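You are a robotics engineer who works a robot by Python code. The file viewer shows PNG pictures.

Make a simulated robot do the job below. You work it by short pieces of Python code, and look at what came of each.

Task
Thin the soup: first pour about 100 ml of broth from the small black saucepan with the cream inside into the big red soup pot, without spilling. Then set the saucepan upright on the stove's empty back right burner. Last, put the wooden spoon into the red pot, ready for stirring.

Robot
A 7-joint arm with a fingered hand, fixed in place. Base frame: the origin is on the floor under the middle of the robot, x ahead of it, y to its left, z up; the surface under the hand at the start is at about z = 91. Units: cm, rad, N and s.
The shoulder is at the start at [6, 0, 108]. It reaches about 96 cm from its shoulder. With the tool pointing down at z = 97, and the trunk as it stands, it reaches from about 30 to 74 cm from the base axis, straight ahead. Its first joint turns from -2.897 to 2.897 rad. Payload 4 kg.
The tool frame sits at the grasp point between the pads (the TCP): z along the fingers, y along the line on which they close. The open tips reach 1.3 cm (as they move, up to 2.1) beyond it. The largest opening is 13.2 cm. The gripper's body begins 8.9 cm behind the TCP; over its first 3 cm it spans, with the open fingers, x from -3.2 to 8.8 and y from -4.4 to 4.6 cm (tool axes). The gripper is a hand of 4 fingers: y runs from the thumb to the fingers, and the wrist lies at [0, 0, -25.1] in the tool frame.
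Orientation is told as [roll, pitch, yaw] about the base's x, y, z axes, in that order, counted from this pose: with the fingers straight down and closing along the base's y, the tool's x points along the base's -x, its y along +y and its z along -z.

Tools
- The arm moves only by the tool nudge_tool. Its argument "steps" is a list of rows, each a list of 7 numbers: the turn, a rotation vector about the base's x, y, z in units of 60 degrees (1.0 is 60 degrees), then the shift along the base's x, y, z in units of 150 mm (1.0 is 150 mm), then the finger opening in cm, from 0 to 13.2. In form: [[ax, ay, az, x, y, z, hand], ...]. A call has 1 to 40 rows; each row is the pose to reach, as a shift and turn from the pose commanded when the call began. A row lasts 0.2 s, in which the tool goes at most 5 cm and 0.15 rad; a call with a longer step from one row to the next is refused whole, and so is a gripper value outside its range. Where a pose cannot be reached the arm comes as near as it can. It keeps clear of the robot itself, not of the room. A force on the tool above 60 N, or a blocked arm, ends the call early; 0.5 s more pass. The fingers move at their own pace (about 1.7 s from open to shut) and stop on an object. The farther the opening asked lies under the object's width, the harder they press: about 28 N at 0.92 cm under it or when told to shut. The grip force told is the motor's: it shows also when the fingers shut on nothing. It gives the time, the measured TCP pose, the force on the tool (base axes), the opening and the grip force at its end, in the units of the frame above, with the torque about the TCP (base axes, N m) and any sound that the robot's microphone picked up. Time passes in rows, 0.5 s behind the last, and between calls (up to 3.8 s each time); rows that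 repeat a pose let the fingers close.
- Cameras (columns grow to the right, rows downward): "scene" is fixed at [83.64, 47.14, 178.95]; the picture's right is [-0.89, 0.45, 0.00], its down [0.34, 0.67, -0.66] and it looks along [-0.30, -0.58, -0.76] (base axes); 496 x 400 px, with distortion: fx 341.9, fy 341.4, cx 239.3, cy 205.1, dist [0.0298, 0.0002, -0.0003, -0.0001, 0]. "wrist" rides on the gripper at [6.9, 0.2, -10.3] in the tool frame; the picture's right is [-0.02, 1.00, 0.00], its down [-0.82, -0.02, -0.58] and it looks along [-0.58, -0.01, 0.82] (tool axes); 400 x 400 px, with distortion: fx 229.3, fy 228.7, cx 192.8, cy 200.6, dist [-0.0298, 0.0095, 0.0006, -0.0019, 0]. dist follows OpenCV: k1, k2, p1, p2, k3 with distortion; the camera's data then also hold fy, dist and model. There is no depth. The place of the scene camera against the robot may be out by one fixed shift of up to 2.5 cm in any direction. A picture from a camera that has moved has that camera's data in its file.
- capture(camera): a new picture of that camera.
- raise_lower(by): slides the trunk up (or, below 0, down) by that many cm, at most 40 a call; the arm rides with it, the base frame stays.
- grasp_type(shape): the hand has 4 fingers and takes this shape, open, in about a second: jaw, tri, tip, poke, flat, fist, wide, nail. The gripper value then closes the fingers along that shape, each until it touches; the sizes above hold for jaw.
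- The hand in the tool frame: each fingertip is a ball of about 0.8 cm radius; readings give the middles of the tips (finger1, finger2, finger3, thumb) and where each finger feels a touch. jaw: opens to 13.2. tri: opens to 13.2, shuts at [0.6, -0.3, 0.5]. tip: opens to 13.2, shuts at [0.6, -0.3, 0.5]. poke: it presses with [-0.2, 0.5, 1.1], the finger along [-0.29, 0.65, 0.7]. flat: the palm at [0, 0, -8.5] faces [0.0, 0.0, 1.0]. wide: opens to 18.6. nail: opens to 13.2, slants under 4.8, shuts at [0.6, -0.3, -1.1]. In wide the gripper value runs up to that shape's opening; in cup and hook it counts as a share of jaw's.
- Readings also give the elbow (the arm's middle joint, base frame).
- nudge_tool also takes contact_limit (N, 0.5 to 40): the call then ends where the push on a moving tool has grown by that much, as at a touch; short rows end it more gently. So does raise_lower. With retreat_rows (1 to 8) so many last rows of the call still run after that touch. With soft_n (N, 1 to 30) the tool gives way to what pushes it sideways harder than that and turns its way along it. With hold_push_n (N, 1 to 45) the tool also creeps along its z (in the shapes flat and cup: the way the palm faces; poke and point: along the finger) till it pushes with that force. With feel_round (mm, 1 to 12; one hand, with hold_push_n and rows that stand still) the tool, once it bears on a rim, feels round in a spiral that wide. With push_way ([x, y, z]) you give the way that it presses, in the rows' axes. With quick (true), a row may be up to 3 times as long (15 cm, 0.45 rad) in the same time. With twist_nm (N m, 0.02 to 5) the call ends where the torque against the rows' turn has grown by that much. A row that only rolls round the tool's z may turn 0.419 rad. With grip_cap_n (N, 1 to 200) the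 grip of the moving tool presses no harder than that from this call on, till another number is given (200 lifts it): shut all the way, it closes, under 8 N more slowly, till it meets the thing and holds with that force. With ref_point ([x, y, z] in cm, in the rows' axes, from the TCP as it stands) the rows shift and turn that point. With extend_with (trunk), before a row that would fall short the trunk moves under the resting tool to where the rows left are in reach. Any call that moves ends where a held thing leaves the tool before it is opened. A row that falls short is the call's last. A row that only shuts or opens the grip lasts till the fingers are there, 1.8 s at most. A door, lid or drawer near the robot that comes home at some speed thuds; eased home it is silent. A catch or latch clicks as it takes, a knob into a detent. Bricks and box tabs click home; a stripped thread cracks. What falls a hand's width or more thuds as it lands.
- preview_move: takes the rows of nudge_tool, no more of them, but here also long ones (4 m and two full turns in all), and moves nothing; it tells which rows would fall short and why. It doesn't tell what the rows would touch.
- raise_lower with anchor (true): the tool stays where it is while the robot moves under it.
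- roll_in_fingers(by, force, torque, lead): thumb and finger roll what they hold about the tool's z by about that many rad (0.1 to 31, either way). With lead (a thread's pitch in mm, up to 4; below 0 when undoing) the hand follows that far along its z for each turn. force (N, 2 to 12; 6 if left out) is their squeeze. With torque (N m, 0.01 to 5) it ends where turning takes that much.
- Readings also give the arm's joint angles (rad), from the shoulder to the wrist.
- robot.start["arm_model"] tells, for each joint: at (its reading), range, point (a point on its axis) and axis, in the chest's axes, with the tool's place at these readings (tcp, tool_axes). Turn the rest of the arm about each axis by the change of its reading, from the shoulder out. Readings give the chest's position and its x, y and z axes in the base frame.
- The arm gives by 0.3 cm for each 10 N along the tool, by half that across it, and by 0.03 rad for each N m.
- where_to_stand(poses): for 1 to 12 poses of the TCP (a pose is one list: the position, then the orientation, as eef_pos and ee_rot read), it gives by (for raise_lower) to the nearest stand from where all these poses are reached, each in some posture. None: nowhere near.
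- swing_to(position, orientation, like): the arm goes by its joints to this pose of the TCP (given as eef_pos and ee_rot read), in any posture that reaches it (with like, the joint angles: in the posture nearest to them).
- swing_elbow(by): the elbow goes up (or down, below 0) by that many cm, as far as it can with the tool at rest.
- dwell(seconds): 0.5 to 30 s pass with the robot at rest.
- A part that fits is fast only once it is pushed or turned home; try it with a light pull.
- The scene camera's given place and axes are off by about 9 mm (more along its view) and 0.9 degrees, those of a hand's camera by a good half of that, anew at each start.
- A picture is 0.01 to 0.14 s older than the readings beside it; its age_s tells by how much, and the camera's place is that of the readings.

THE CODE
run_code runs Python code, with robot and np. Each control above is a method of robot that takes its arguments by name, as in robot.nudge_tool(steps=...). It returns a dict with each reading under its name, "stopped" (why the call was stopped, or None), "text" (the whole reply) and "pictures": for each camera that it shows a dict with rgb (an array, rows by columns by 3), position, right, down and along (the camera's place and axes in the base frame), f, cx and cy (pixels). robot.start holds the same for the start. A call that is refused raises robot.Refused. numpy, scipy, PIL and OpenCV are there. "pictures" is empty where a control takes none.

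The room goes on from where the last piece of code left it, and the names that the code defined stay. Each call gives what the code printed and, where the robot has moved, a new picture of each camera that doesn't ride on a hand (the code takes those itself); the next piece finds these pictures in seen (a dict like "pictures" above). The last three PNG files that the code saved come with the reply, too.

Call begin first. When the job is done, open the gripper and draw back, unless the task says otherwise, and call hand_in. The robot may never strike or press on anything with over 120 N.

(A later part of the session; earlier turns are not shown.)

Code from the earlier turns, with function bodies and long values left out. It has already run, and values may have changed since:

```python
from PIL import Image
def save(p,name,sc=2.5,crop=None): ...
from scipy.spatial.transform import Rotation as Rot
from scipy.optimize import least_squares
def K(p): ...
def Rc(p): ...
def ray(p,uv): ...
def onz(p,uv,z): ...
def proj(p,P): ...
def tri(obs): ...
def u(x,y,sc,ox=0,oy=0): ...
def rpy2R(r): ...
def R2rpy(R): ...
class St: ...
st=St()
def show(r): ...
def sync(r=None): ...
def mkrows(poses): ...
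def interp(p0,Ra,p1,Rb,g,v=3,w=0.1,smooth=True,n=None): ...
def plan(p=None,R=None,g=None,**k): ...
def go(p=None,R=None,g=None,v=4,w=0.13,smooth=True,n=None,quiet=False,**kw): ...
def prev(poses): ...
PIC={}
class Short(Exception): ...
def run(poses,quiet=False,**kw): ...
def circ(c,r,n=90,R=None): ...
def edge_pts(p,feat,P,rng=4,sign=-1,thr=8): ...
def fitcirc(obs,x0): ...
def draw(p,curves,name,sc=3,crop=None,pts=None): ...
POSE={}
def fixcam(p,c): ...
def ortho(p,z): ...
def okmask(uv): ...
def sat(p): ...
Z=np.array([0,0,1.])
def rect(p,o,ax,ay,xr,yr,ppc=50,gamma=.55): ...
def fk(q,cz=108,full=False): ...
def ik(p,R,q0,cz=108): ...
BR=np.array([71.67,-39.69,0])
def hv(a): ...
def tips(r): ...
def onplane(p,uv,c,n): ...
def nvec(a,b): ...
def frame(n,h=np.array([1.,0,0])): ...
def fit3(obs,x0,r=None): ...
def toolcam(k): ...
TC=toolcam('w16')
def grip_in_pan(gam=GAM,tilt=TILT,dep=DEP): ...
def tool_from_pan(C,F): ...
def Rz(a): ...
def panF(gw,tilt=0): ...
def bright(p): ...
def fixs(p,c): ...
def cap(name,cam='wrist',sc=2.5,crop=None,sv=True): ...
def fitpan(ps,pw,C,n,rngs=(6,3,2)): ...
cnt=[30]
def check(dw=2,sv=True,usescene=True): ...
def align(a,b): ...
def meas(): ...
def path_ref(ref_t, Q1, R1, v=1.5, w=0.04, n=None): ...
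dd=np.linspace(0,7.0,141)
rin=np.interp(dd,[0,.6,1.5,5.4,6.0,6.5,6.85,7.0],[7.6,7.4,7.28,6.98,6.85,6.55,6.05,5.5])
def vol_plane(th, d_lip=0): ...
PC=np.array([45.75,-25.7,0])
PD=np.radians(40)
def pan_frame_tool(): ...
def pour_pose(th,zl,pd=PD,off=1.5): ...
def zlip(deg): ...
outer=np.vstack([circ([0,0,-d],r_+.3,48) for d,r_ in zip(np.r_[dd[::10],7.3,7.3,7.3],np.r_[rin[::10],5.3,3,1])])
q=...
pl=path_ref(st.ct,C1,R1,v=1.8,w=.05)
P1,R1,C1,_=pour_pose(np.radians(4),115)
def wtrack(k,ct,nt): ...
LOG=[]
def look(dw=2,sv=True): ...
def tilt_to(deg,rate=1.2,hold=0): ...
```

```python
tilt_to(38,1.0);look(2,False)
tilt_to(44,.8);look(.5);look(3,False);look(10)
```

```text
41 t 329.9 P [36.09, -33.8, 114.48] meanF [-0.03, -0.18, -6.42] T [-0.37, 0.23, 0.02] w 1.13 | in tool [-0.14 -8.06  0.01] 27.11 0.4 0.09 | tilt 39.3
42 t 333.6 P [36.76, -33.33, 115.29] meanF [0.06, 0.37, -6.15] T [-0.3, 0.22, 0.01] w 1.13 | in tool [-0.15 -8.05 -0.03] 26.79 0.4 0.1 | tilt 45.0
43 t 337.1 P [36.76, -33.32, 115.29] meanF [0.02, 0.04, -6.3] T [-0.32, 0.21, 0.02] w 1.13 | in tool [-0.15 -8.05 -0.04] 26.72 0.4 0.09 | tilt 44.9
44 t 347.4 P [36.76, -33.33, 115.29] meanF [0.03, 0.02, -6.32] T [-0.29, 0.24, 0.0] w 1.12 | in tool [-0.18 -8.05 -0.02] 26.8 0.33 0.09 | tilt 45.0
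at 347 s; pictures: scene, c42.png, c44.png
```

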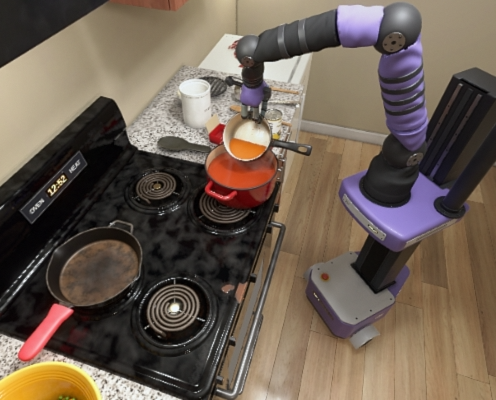

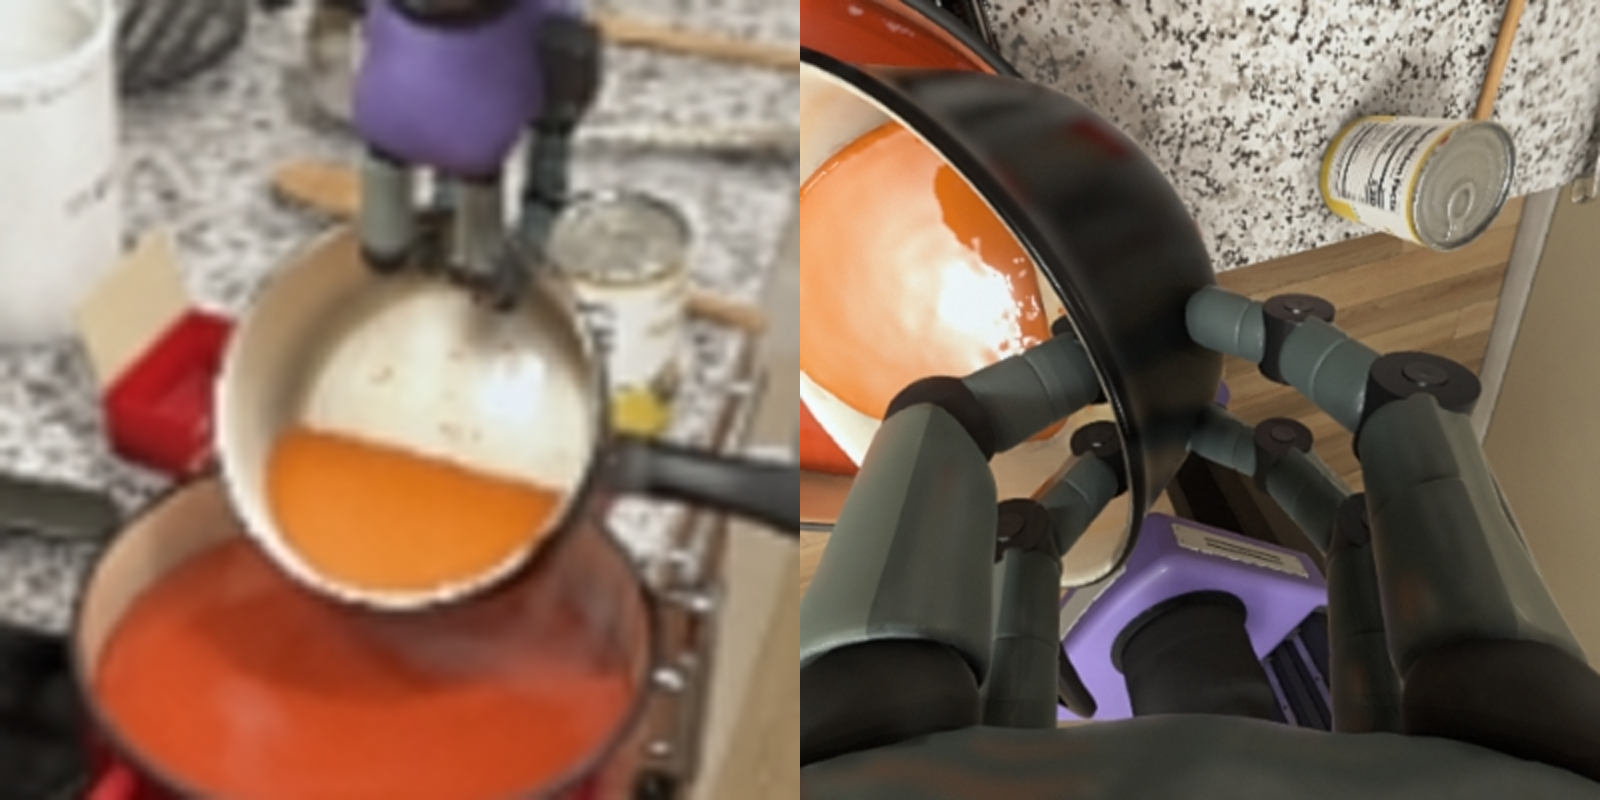

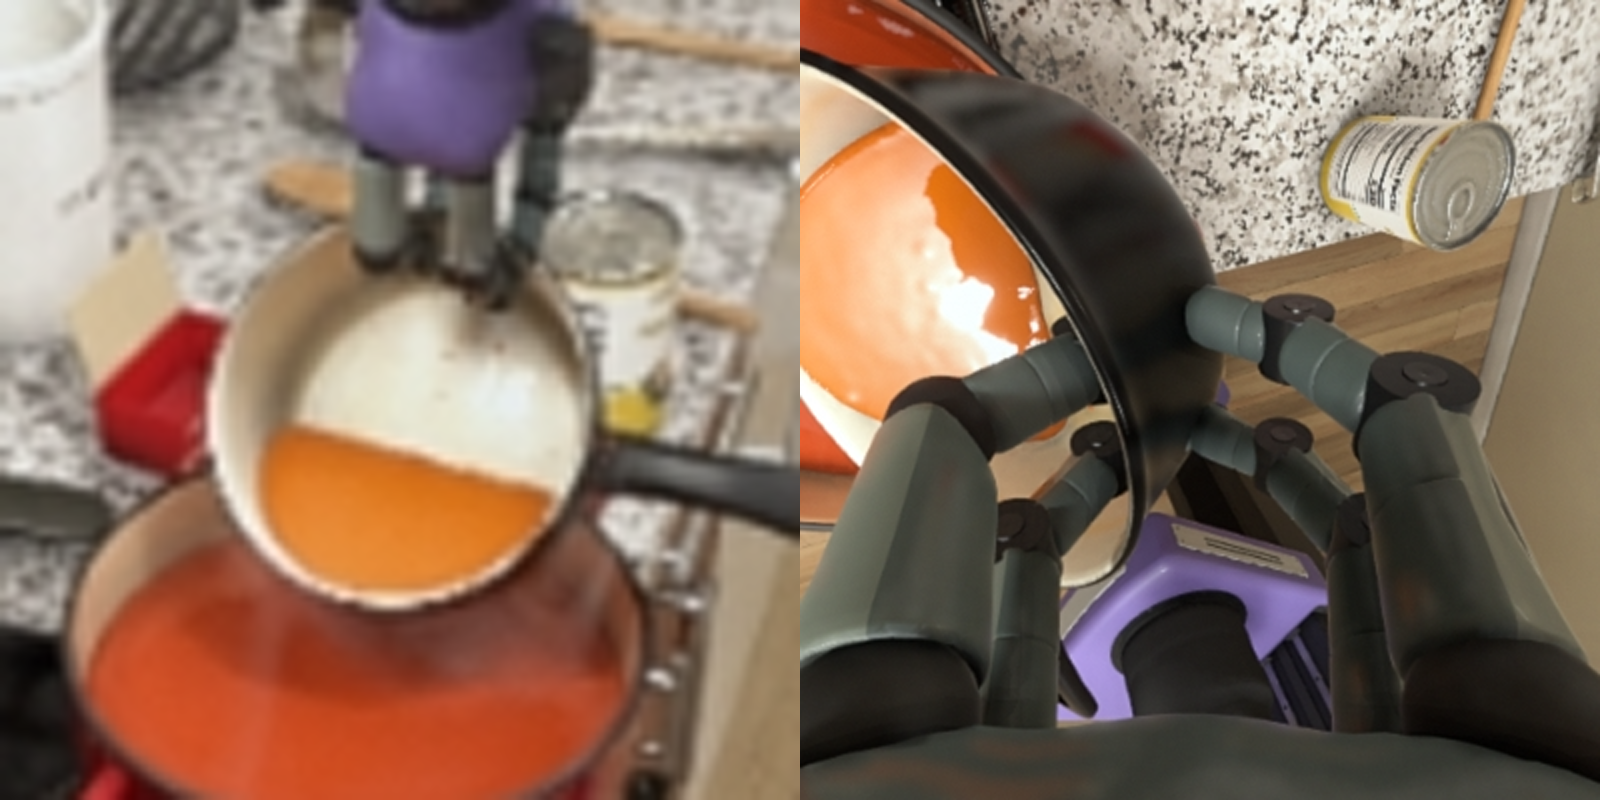

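```python
tilt_to(49,.8);look(.5);look(3,False);look(10)
```

```text
45 t 350.0 P [37.37, -32.94, 116.08] meanF [-0.33, -0.25, -6.39] T [-0.29, 0.18, 0.05] w 1.11 | in tool [-0.17 -8.04 -0.09] 26.36 0.33 0.1 | tilt 49.5
46 t 356.9 P [37.37, -32.94, 116.08] meanF [-0.09, 0.16, -6.02] T [-0.31, 0.19, -0.01] w 1.11 | in tool [-0.16 -8.04 -0.11] 26.21 0.33 0.09 | tilt 49.3
47 t 370.8 P [37.37, -32.94, 116.08] meanF [-0.02, -0.01, -5.96] T [-0.29, 0.2, 0.02] w 1.09 | in tool [-0.13 -8.04 -0.12] 26.14 0.44 0.09 | tilt 49.2
at 371 s; pictures: scene, c45.png, c47.png
```

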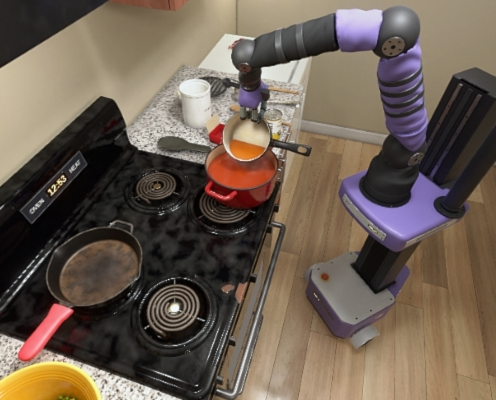

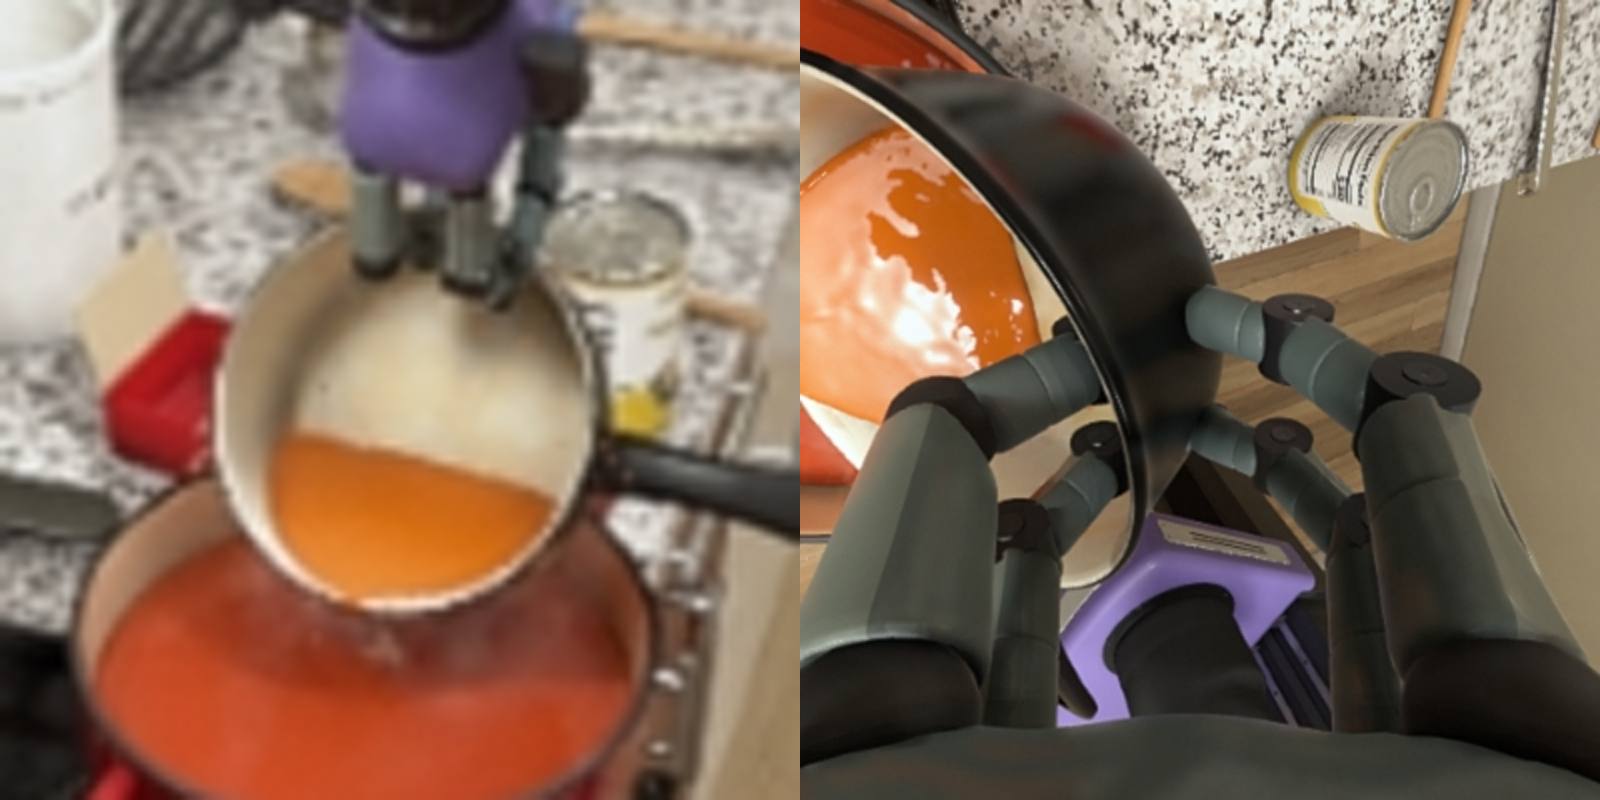

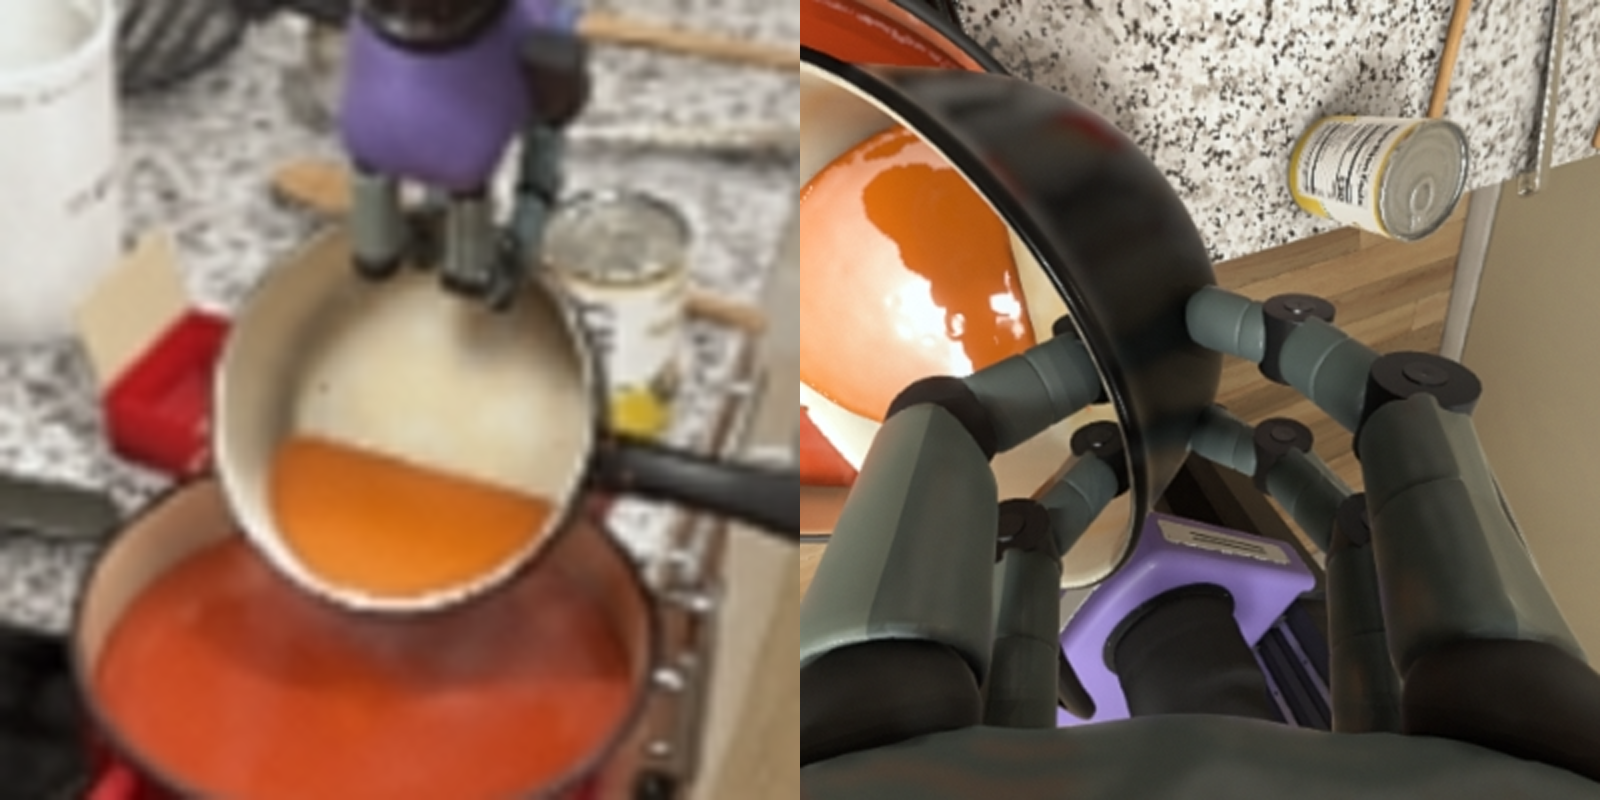

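```python
tilt_to(55,1.0);look(.5);look(3,False);look(25)
```

```text
48 t 373.3 P [38.08, -32.22, 117.04] meanF [-0.13, -0.1, -6.02] T [-0.27, 0.16, 0.01] w 1.08 | in tool [-0.11 -8.02 -0.26] 25.23 0.49 0.09 | tilt 54.3
49 t 380.2 P [38.08, -32.22, 117.05] meanF [0.07, -0.01, -5.72] T [-0.25, 0.14, 0.0] w 1.07 | in tool [-0.1  -8.02 -0.31] 24.91 0.51 0.1 | tilt 54.0
Traceback (most recent call last):
  File "code35", line 2, in <module>
    tilt_to(55,1.0);look(.5);look(3,False);look(25)
                                           ~~~~^^^^
  File "code32", line 19, in look
    r=robot.dwell(seconds=dw);st.last=r;cnt[0]+=1;k=str(cnt[0])
Refused: the controller broke the call off; the robot may have moved
at 402 s; pictures: scene, c48.png
```

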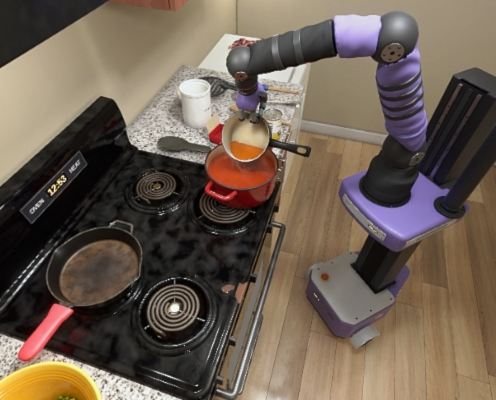

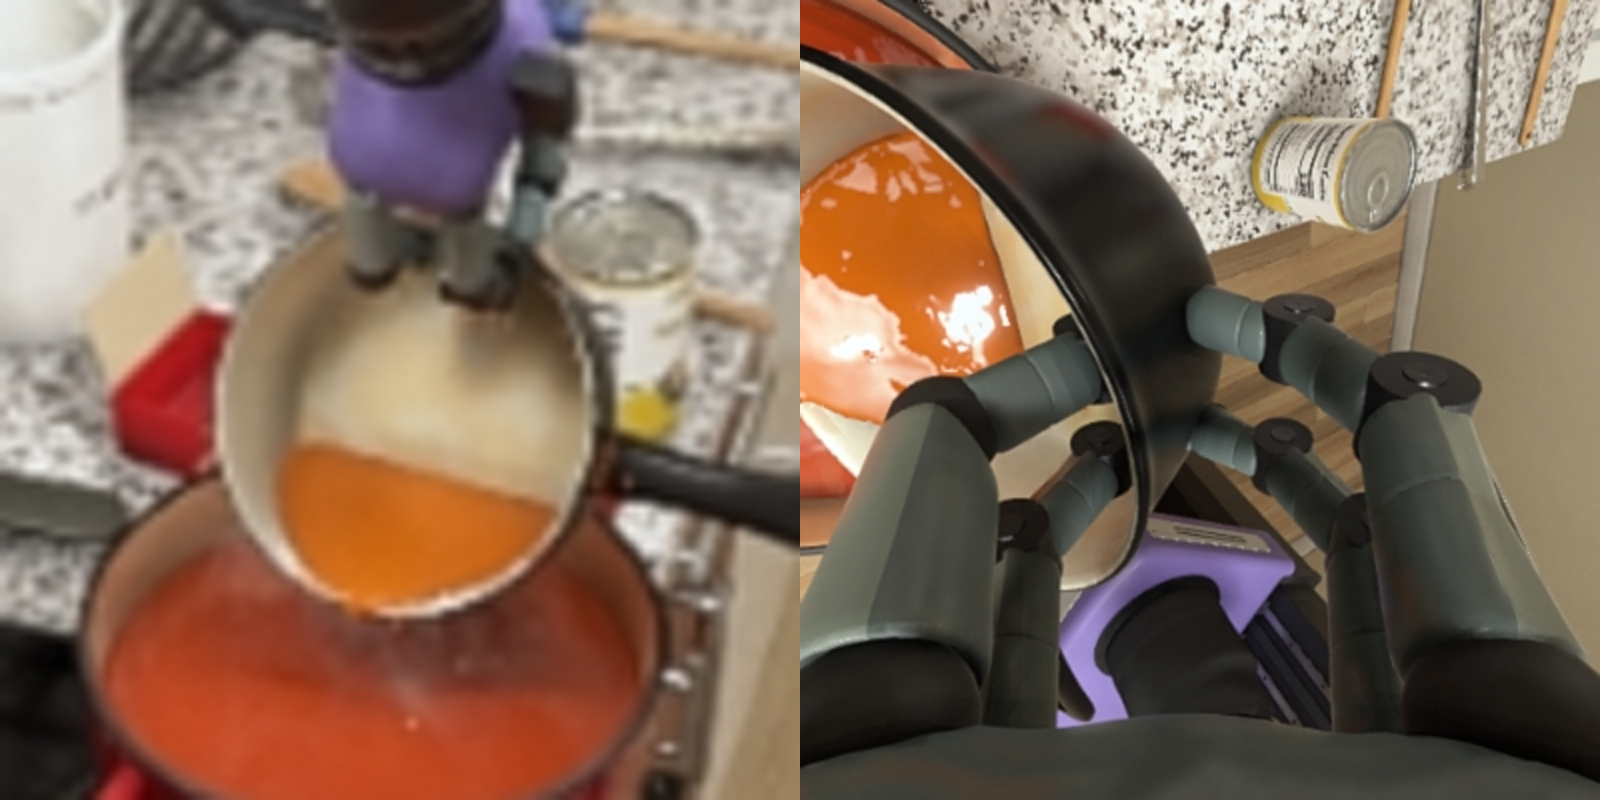

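```python
import time
def weigh(n=3,dw=5):
    v=[]
    for i in range(n):
        t0=time.time();r=robot.dwell(seconds=dw);st.last=r;v.append(r['mean force'][2])
    print('weights',v,'mean',np.round(np.mean(v),3),'wall s',round(time.time()-t0,1));return np.mean(v)
r=look(3);show(r);print(st.p,R2rpy(st.R))
weigh(3)
```

```text
50 t 405.4 P [38.08, -32.22, 117.05] meanF [-0.02, 0.27, -5.63] T [-0.27, 0.16, -0.01] w 1.1 | in tool [-0.11 -8.02 -0.39] 24.37 0.51 0.09 | tilt 53.5
t 405.4 pos [38.08, -32.22, 117.05] rot [0.508, 0.037, 2.246] F [0.3, 0.1, -4.9] T [-0.27, 0.16, -0.01] w 1.1 gf 28.3 stop None
   q [0.054, 0.387, -0.627, 1.639, -0.29, 1.288, 1.916] elbow [22.67, -2.9, 147.65] chest [0.12, 0.02, 114.79]
   > mean force: [-0.02, 0.27, -5.63]
   > touch: [[1.39, 0.48, 0.95], [-1.74, 0.36, 0.71], [-1.85, -0.32, 0.14], [1.87, -0.41, 0.17]]
[ 37.95 -32.24 117.12] [0.51 0.03 2.25]
weights [-5.62, -5.72, -5.53] mean -5.623 wall s 9.9
at 421 s; pictures: scene, c50.png
```

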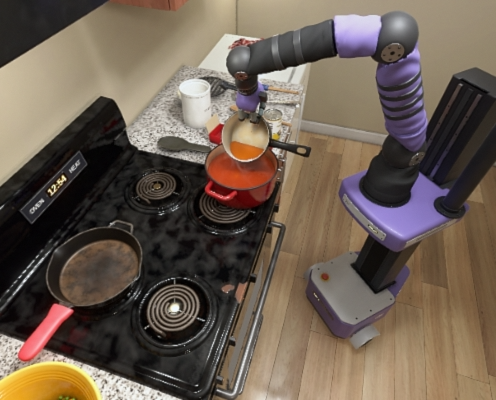

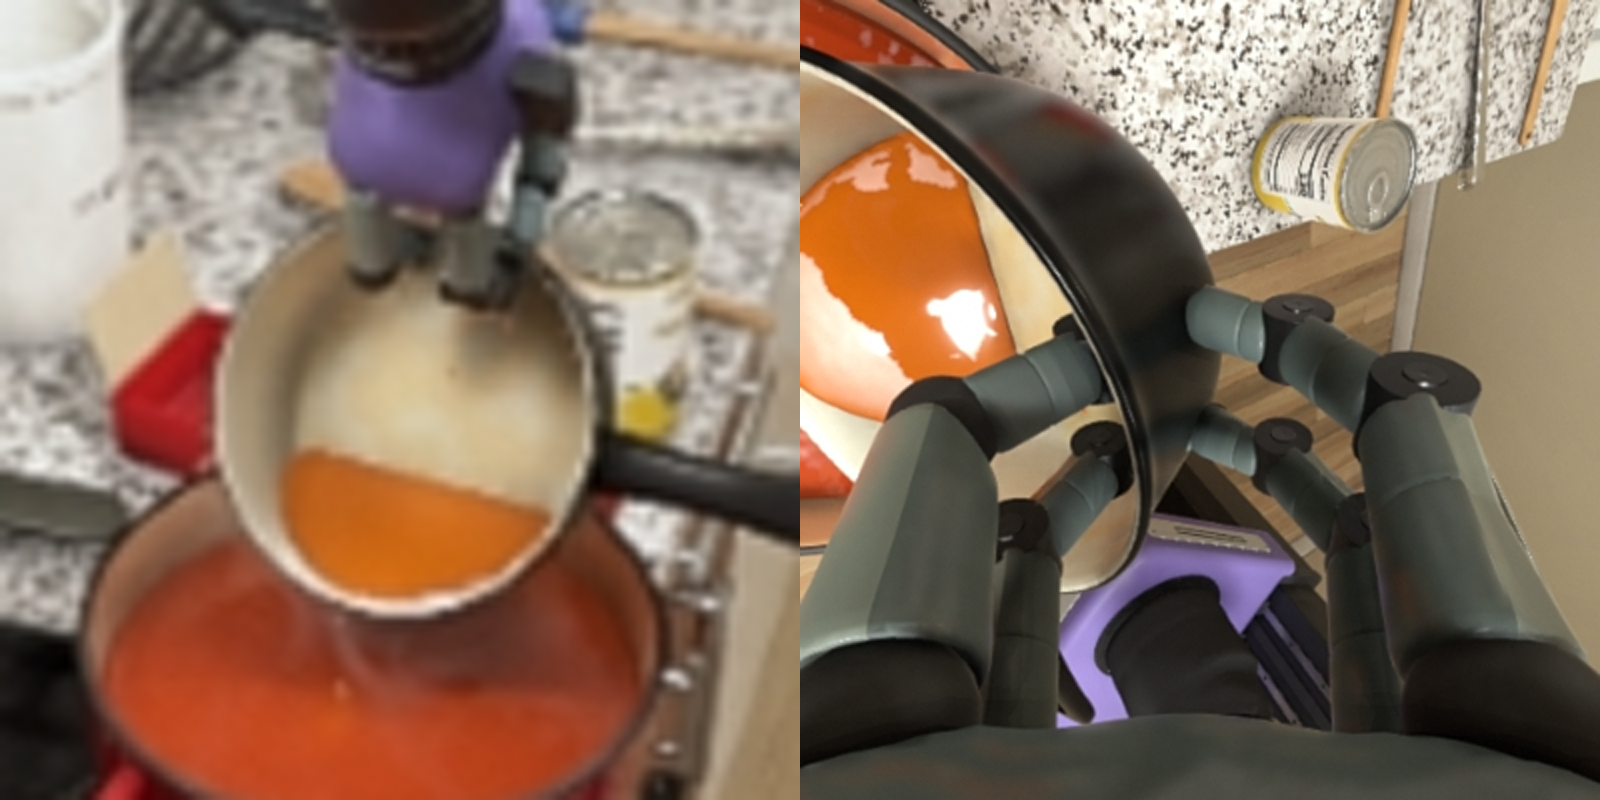

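```python
tilt_to(60.7,1.0);look(.5);look(3,False);weigh(4);look(3)
```

```text
51 t 424.2 P [38.91, -31.58, 118.23] meanF [-0.13, 0.16, -5.59] T [-0.18, 0.11, -0.01] w 1.1 | in tool [-0.08 -8.01 -0.47] 23.88 0.61 0.1 | tilt 58.4
52 t 431.1 P [38.91, -31.58, 118.23] meanF [-0.17, -0.09, -5.29] T [-0.23, 0.11, 0.01] w 1.11 | in tool [-0.09 -8.01 -0.5 ] 23.64 0.53 0.1 | tilt 58.2
weights [-5.37, -5.43, -5.56, -5.35] mean -5.428 wall s 33.2
53 t 455.8 P [38.91, -31.58, 118.23] meanF [0.21, -0.09, -5.31] T [-0.21, 0.13, 0.02] w 1.11 | in tool [-0.09 -8.02 -0.51] 23.66 0.45 0.09 | tilt 58.2
at 456 s; pictures: scene, c51.png, c53.png
```

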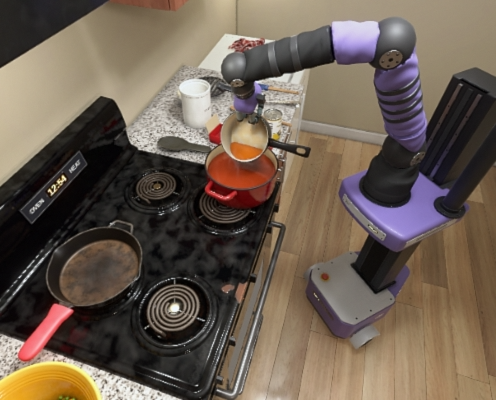

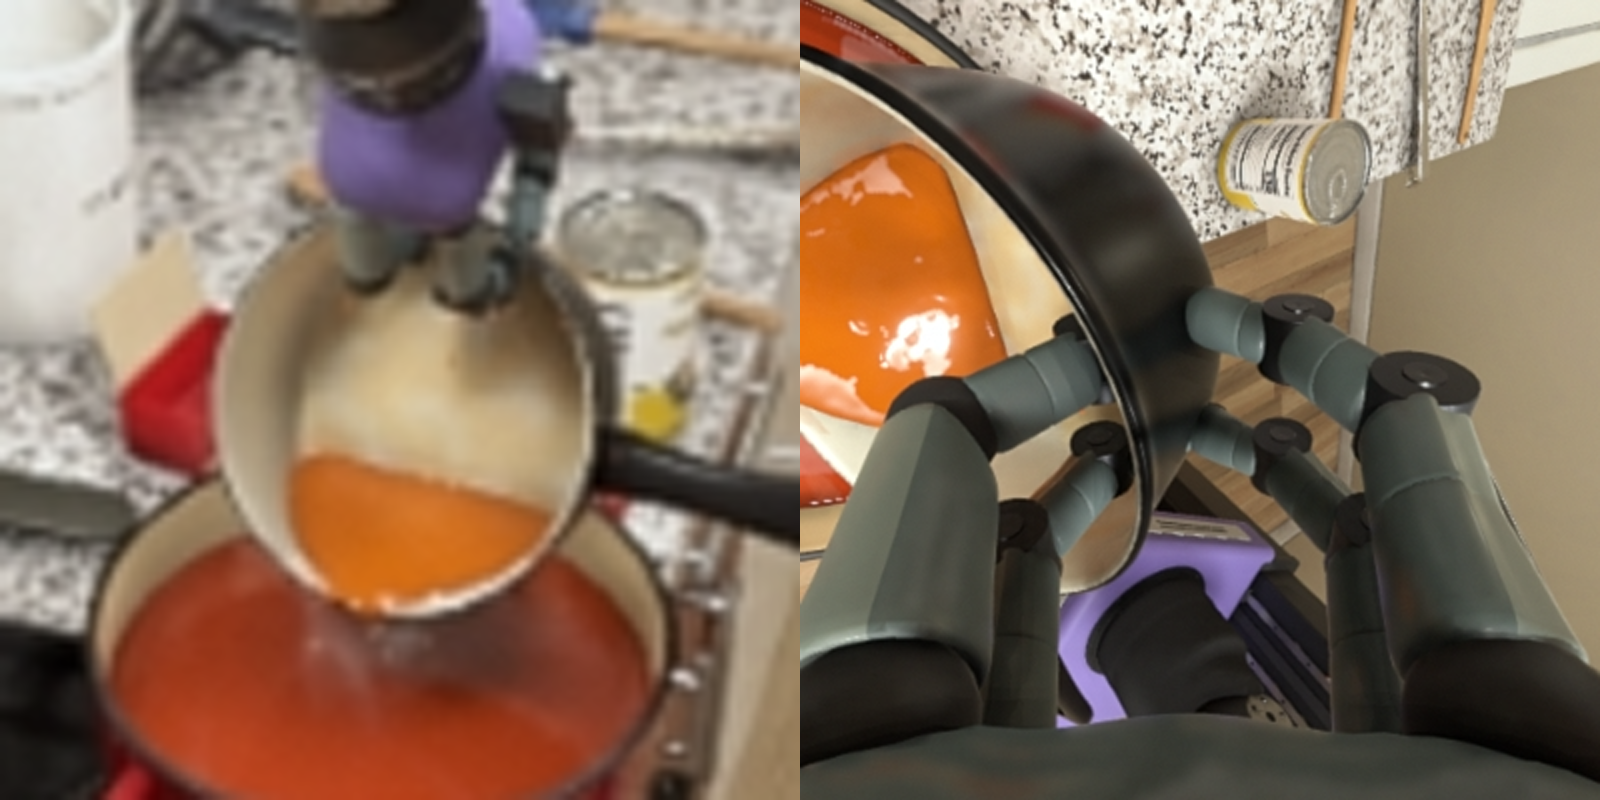

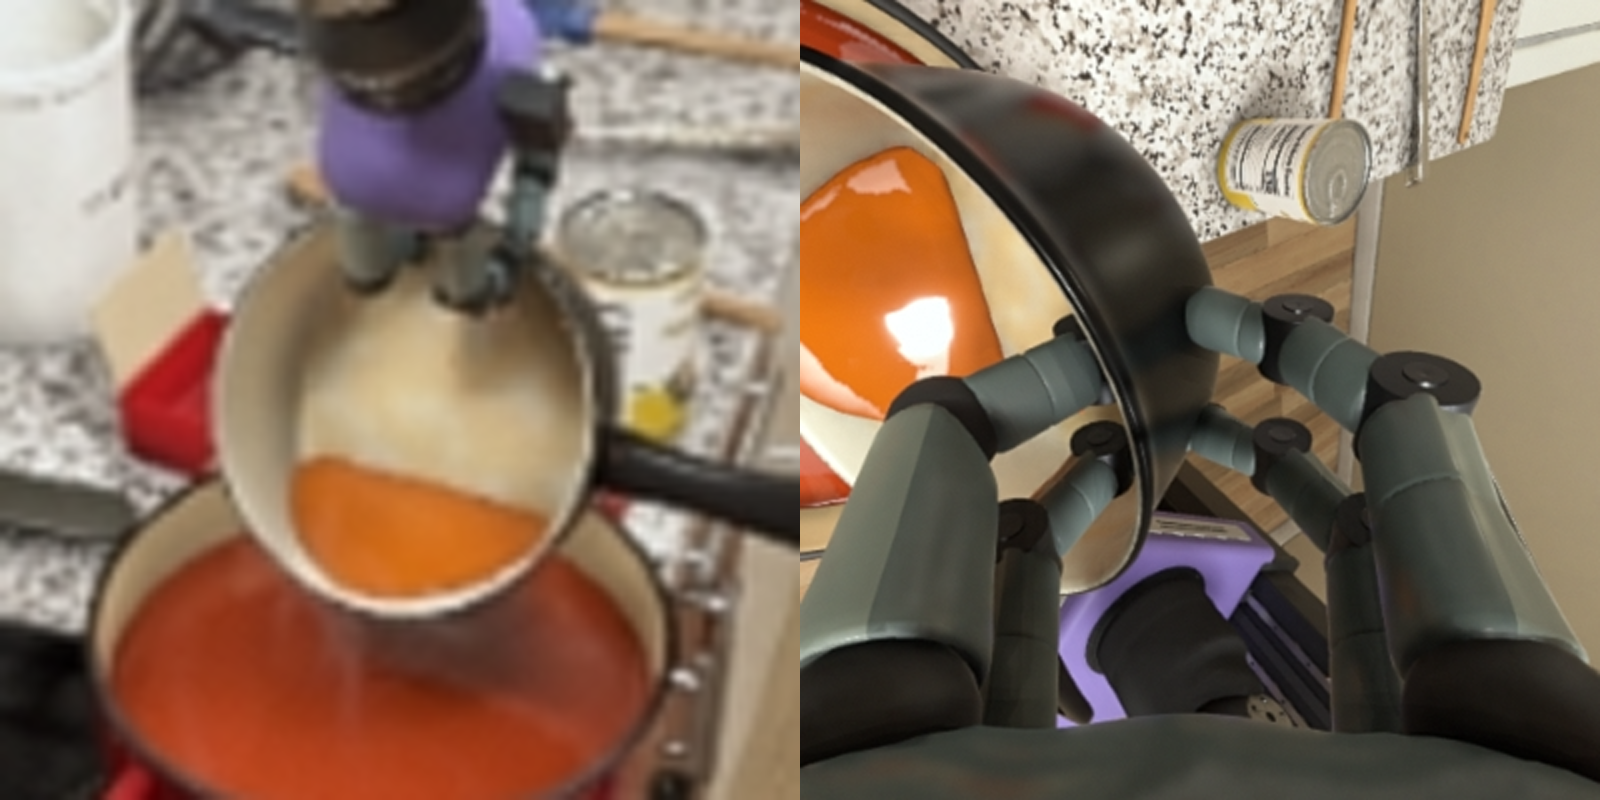

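```python
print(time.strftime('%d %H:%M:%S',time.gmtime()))
tilt_to(62.3,.6);look(.5);look(3,False);weigh(4,4)
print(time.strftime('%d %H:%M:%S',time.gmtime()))
```

```text
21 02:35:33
54 t 457.2 P [39.11, -31.36, 118.43] meanF [-0.23, 0.03, -5.49] T [-0.22, 0.14, 0.01] w 1.11 | in tool [-0.09 -8.02 -0.54] 23.44 0.46 0.09 | tilt 59.7
55 t 464.1 P [39.1, -31.36, 118.42] meanF [-0.07, 0.12, -5.48] T [-0.17, 0.09, -0.01] w 1.11 | in tool [-0.09 -8.02 -0.55] 23.42 0.46 0.1 | tilt 59.7
weights [-5.35, -5.29, -5.39, -5.39] mean -5.355 wall s 7.3
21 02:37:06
at 480 s; pictures: scene, c54.png
```

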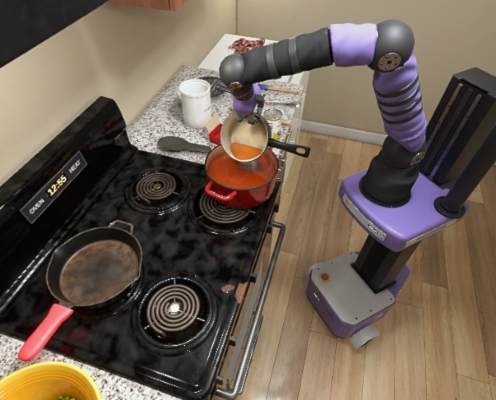

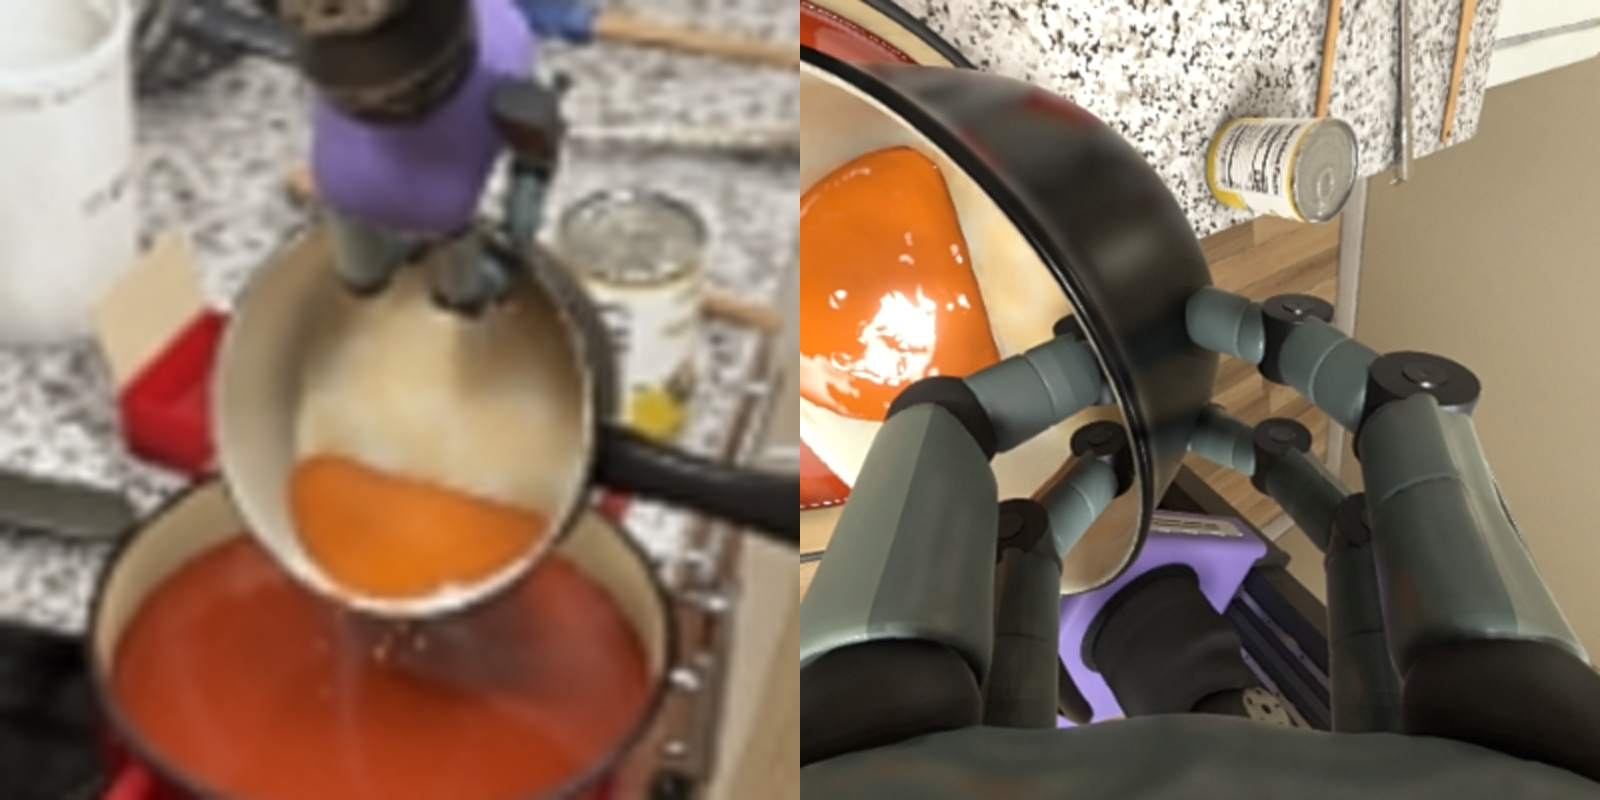

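```python
tilt_to(42,1.5);look(3,False);weigh(6,4)
tilt_to(20,1.4);look(3,False)
tilt_to(7,1.2);look(3);weigh(6,4)
```

```text
56 t 487.4 P [36.69, -33.38, 115.39] meanF [-0.05, 0.04, -5.37] T [-0.25, 0.2, -0.04] w 1.12 | in tool [-0.04 -8.03 -0.47] 23.86 0.44 0.1 | tilt 40.2
weights [-5.28, -5.34, -5.31, -5.32, -5.49, -5.37] mean -5.352 wall s 30.6
57 t 519.4 P [35.1, -34.65, 113.25] meanF [-0.08, 0.12, -5.41] T [-0.3, 0.23, 0.02] w 1.1 | in tool [-0.01 -8.05 -0.32] 24.92 0.59 0.08 | tilt 19.2
58 t 526.3 P [35.12, -34.61, 112.48] meanF [-0.16, 0.05, -5.31] T [-0.34, 0.2, 0.01] w 1.1 | in tool [-0.03 -8.05 -0.28] 25.14 0.59 0.09 | tilt 6.2
weights [-5.32, -5.25, -5.3, -5.39, -5.13, -5.38] mean -5.295 wall s 6.9
at 550 s; pictures: scene, c58.png
```

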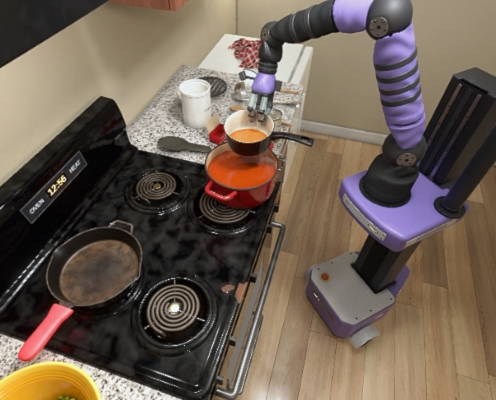

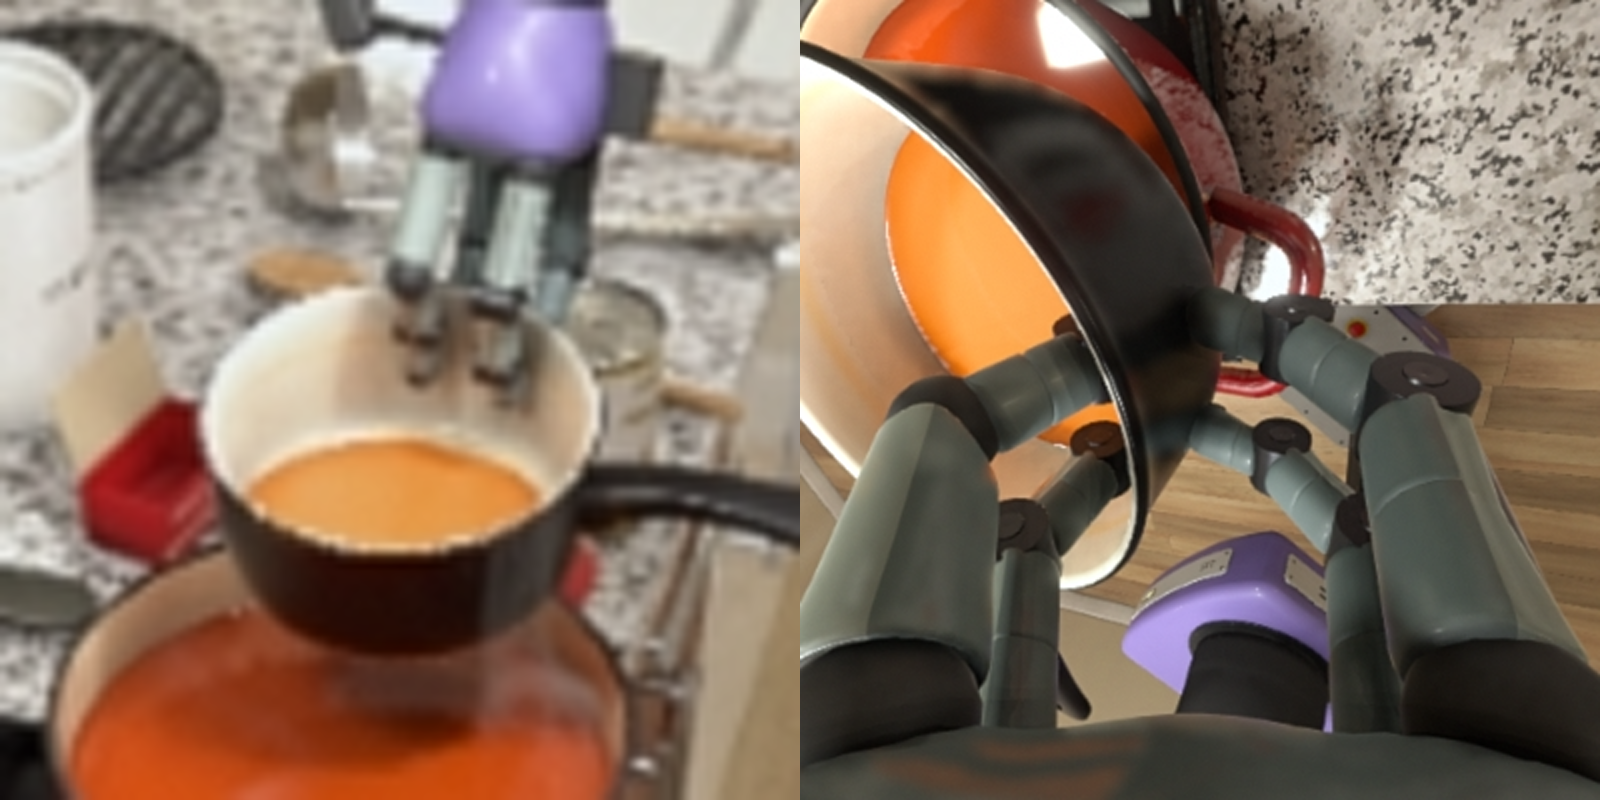

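```python
st.ct=st.cnow+np.array([0,-.1,0]);st.nt=st.nnow.copy()
Ft=pan_frame_tool();Rp=Rz(np.radians(7))@Ft.T
pl=path_ref(st.ct,BR+115*Z,Rot.from_rotvec(hv(np.radians(97))*.03).as_matrix()@Rp,v=1.7,w=.05);prev(pl);run(pl)
look(1,False)
pl=path_ref(st.ct,BR+103*Z,Rp,v=1.2);prev(pl);run(pl,contact_limit=4)
look(2)
P,R=meas();print('C',P+R@st.cnow,'n',np.round(R@st.nnow,3).tolist())
k=str(cnt[0]);C,n,e=fitpan(PIC['s'+k],PIC['w'+k],P+R@st.cnow,R@st.nnow,(3,2));print(C,np.round(n,3).tolist(),e)
```

```text
every row is in reach
fingertips at the last pose, as now bent (base frame): [[64.1, -42.4, 111.1], [63.8, -38.8, 111.2], [65.0, -38.7, 111.7], [65.4, -42.2, 111.8]]
t 556.3 pos [64.47, -40.53, 111.69] rot [-0.409, 0.006, 1.679] F [0.4, -0.4, -5.8] T [-0.18, 0.4, 0.04] w 1.1 gf 28.3 stop None
   q [0.506, 0.902, -0.506, 0.86, 0.749, 1.237, 2.066] elbow [32.24, -16.52, 135.31] chest [0.12, 0.02, 114.61]
   > touch: [[1.38, 0.34, 0.98], [-1.84, 0.2, 0.78], [-1.88, -0.28, 0.11], [1.88, -0.36, 0.1]]
   > joints allow a turn about the tool's z of: [1.047, -5.411]
59 t 557.3 P [64.47, -40.52, 111.71] meanF [-0.11, 0.13, -5.38] T [-0.19, 0.37, 0.02] w 1.1 | in tool [-0.01 -8.03 -0.29] 25.13 0.65 0.09 | tilt 1.6
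every row is in reach
fingertips at the last pose, as now bent (base frame): [[64.2, -42.4, 98.9], [63.9, -38.8, 99.0], [65.1, -38.7, 99.5], [65.6, -42.2, 99.6]]
t 562.9 pos [64.55, -40.49, 99.33] rot [-0.438, 0.012, 1.679] F [0.2, -0.3, -5.1] T [-0.16, 0.37, -0.01] w 1.11 gf 27.9 stop None
   q [0.508, 0.974, -0.424, 1.093, 0.836, 0.951, 1.88] elbow [33.64, -17.3, 132.6] chest [0.12, 0.02, 114.61]
   > touch: [[1.41, 0.39, 0.97], [-1.89, 0.23, 0.91], [-1.94, -0.34, 0.13], [1.93, -0.37, 0.08]]
   > joints allow a turn about the tool's z of: [1.222, -5.76]
60 t 564.9 P [64.56, -40.5, 99.35] meanF [-0.07, -0.07, -5.34] T [-0.17, 0.35, -0.01] w 1.11 | in tool [-0.02 -8.04 -0.3 ] 25.12 0.58 0.1 | tilt 0.2
C [ 71.66 -39.66 103.03] n [0.0, 0.003, 1.0]
[ 71.93 -39.54 102.83] [-0.006, 0.007, 1.0] 0.18785952967330988
at 565 s; pictures: scene, c60.png
```

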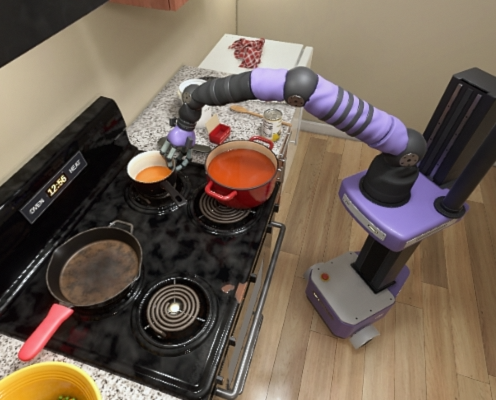

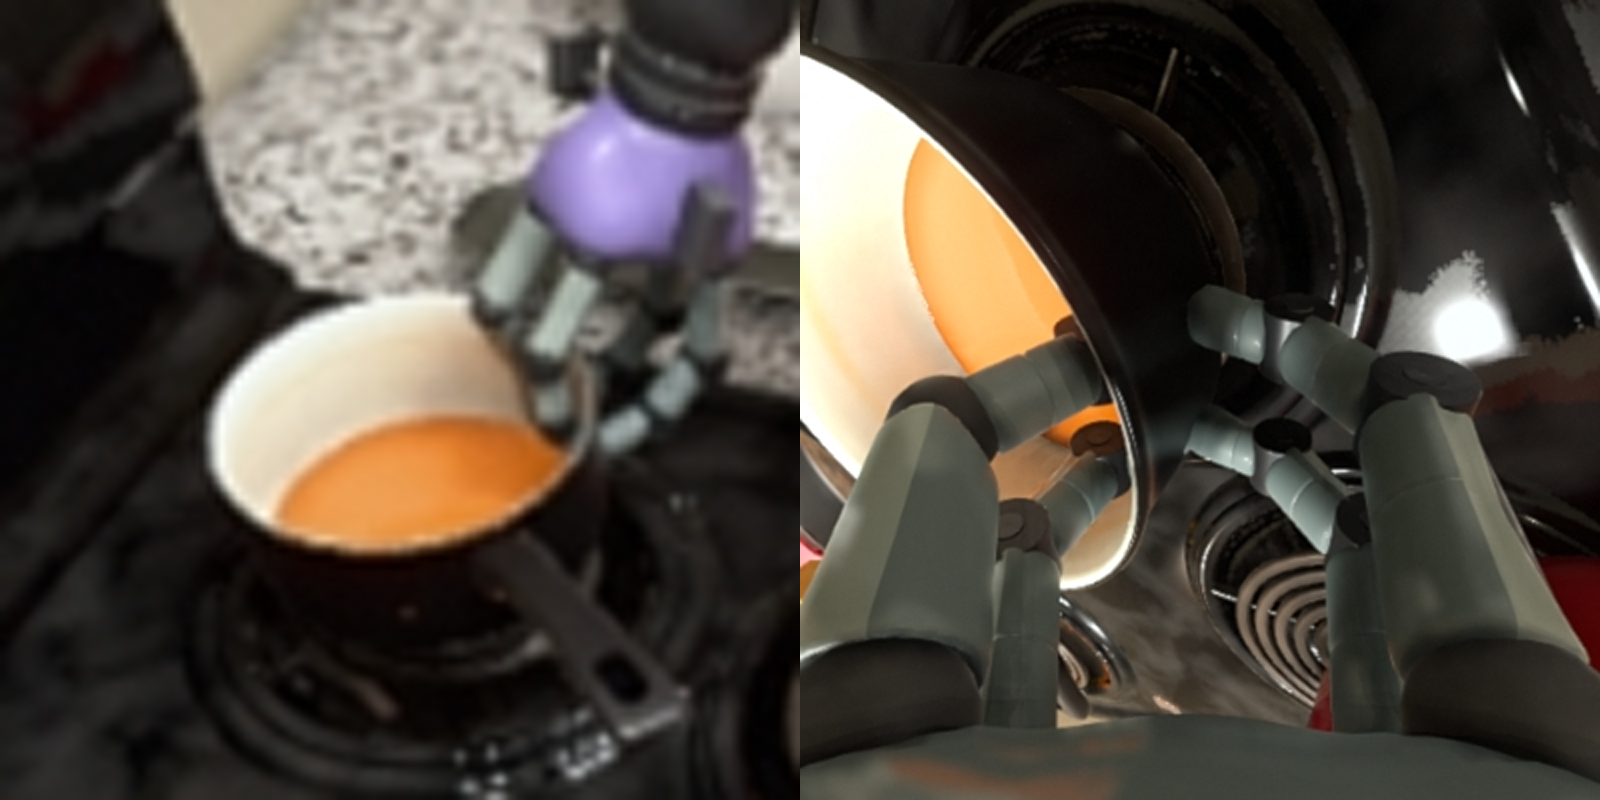

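```python
go(st.p+[-.1,0,-1.6],n=8,quiet=True)
r=go(st.p-1.6*Z,n=16,smooth=False,contact_limit=2.5)
look(2)
P,R=meas();print('C',P+R@st.cnow,'n',np.round(R@st.nnow,3).tolist())
```

```text
t 569.1 pos [64.42, -40.47, 97.2] rot [-0.438, 0.012, 1.679] F [-0.5, -0.4, -5.1] T [-0.16, 0.37, -0.02] w 1.11 gf 28.2 stop stopped in row 9: the force on the tool changed by as much as was asked; the commanded pose now lies on the row's line, as far along as the tool got
   q [0.513, 0.995, -0.407, 1.117, 0.852, 0.913, 1.852] elbow [33.74, -17.22, 131.73] chest [0.12, 0.01, 114.6]
   > touch: [[1.34, 0.36, 1.01], [-1.81, 0.2, 0.84], [-1.9, -0.27, 0.08], [1.87, -0.47, 0.1]]
   > joints allow a turn about the tool's z of: [1.222, -5.76]
   > stopped in row 9: the force on the tool changed by as much as was asked; the commanded pose now lies on the row's line, as far along as the tool got
61 t 571.1 P [64.42, -40.55, 97.51] meanF [-0.01, 0.04, -5.3] T [-0.17, 0.4, 0.01] w 1.11 | in tool [ 0.01 -8.04 -0.29] 25.18 0.79 0.1 | tilt 0.1
C [ 71.53 -39.74 101.19] n [0.002, -0.001, 1.0]
at 571 s; pictures: scene, c61.png
```

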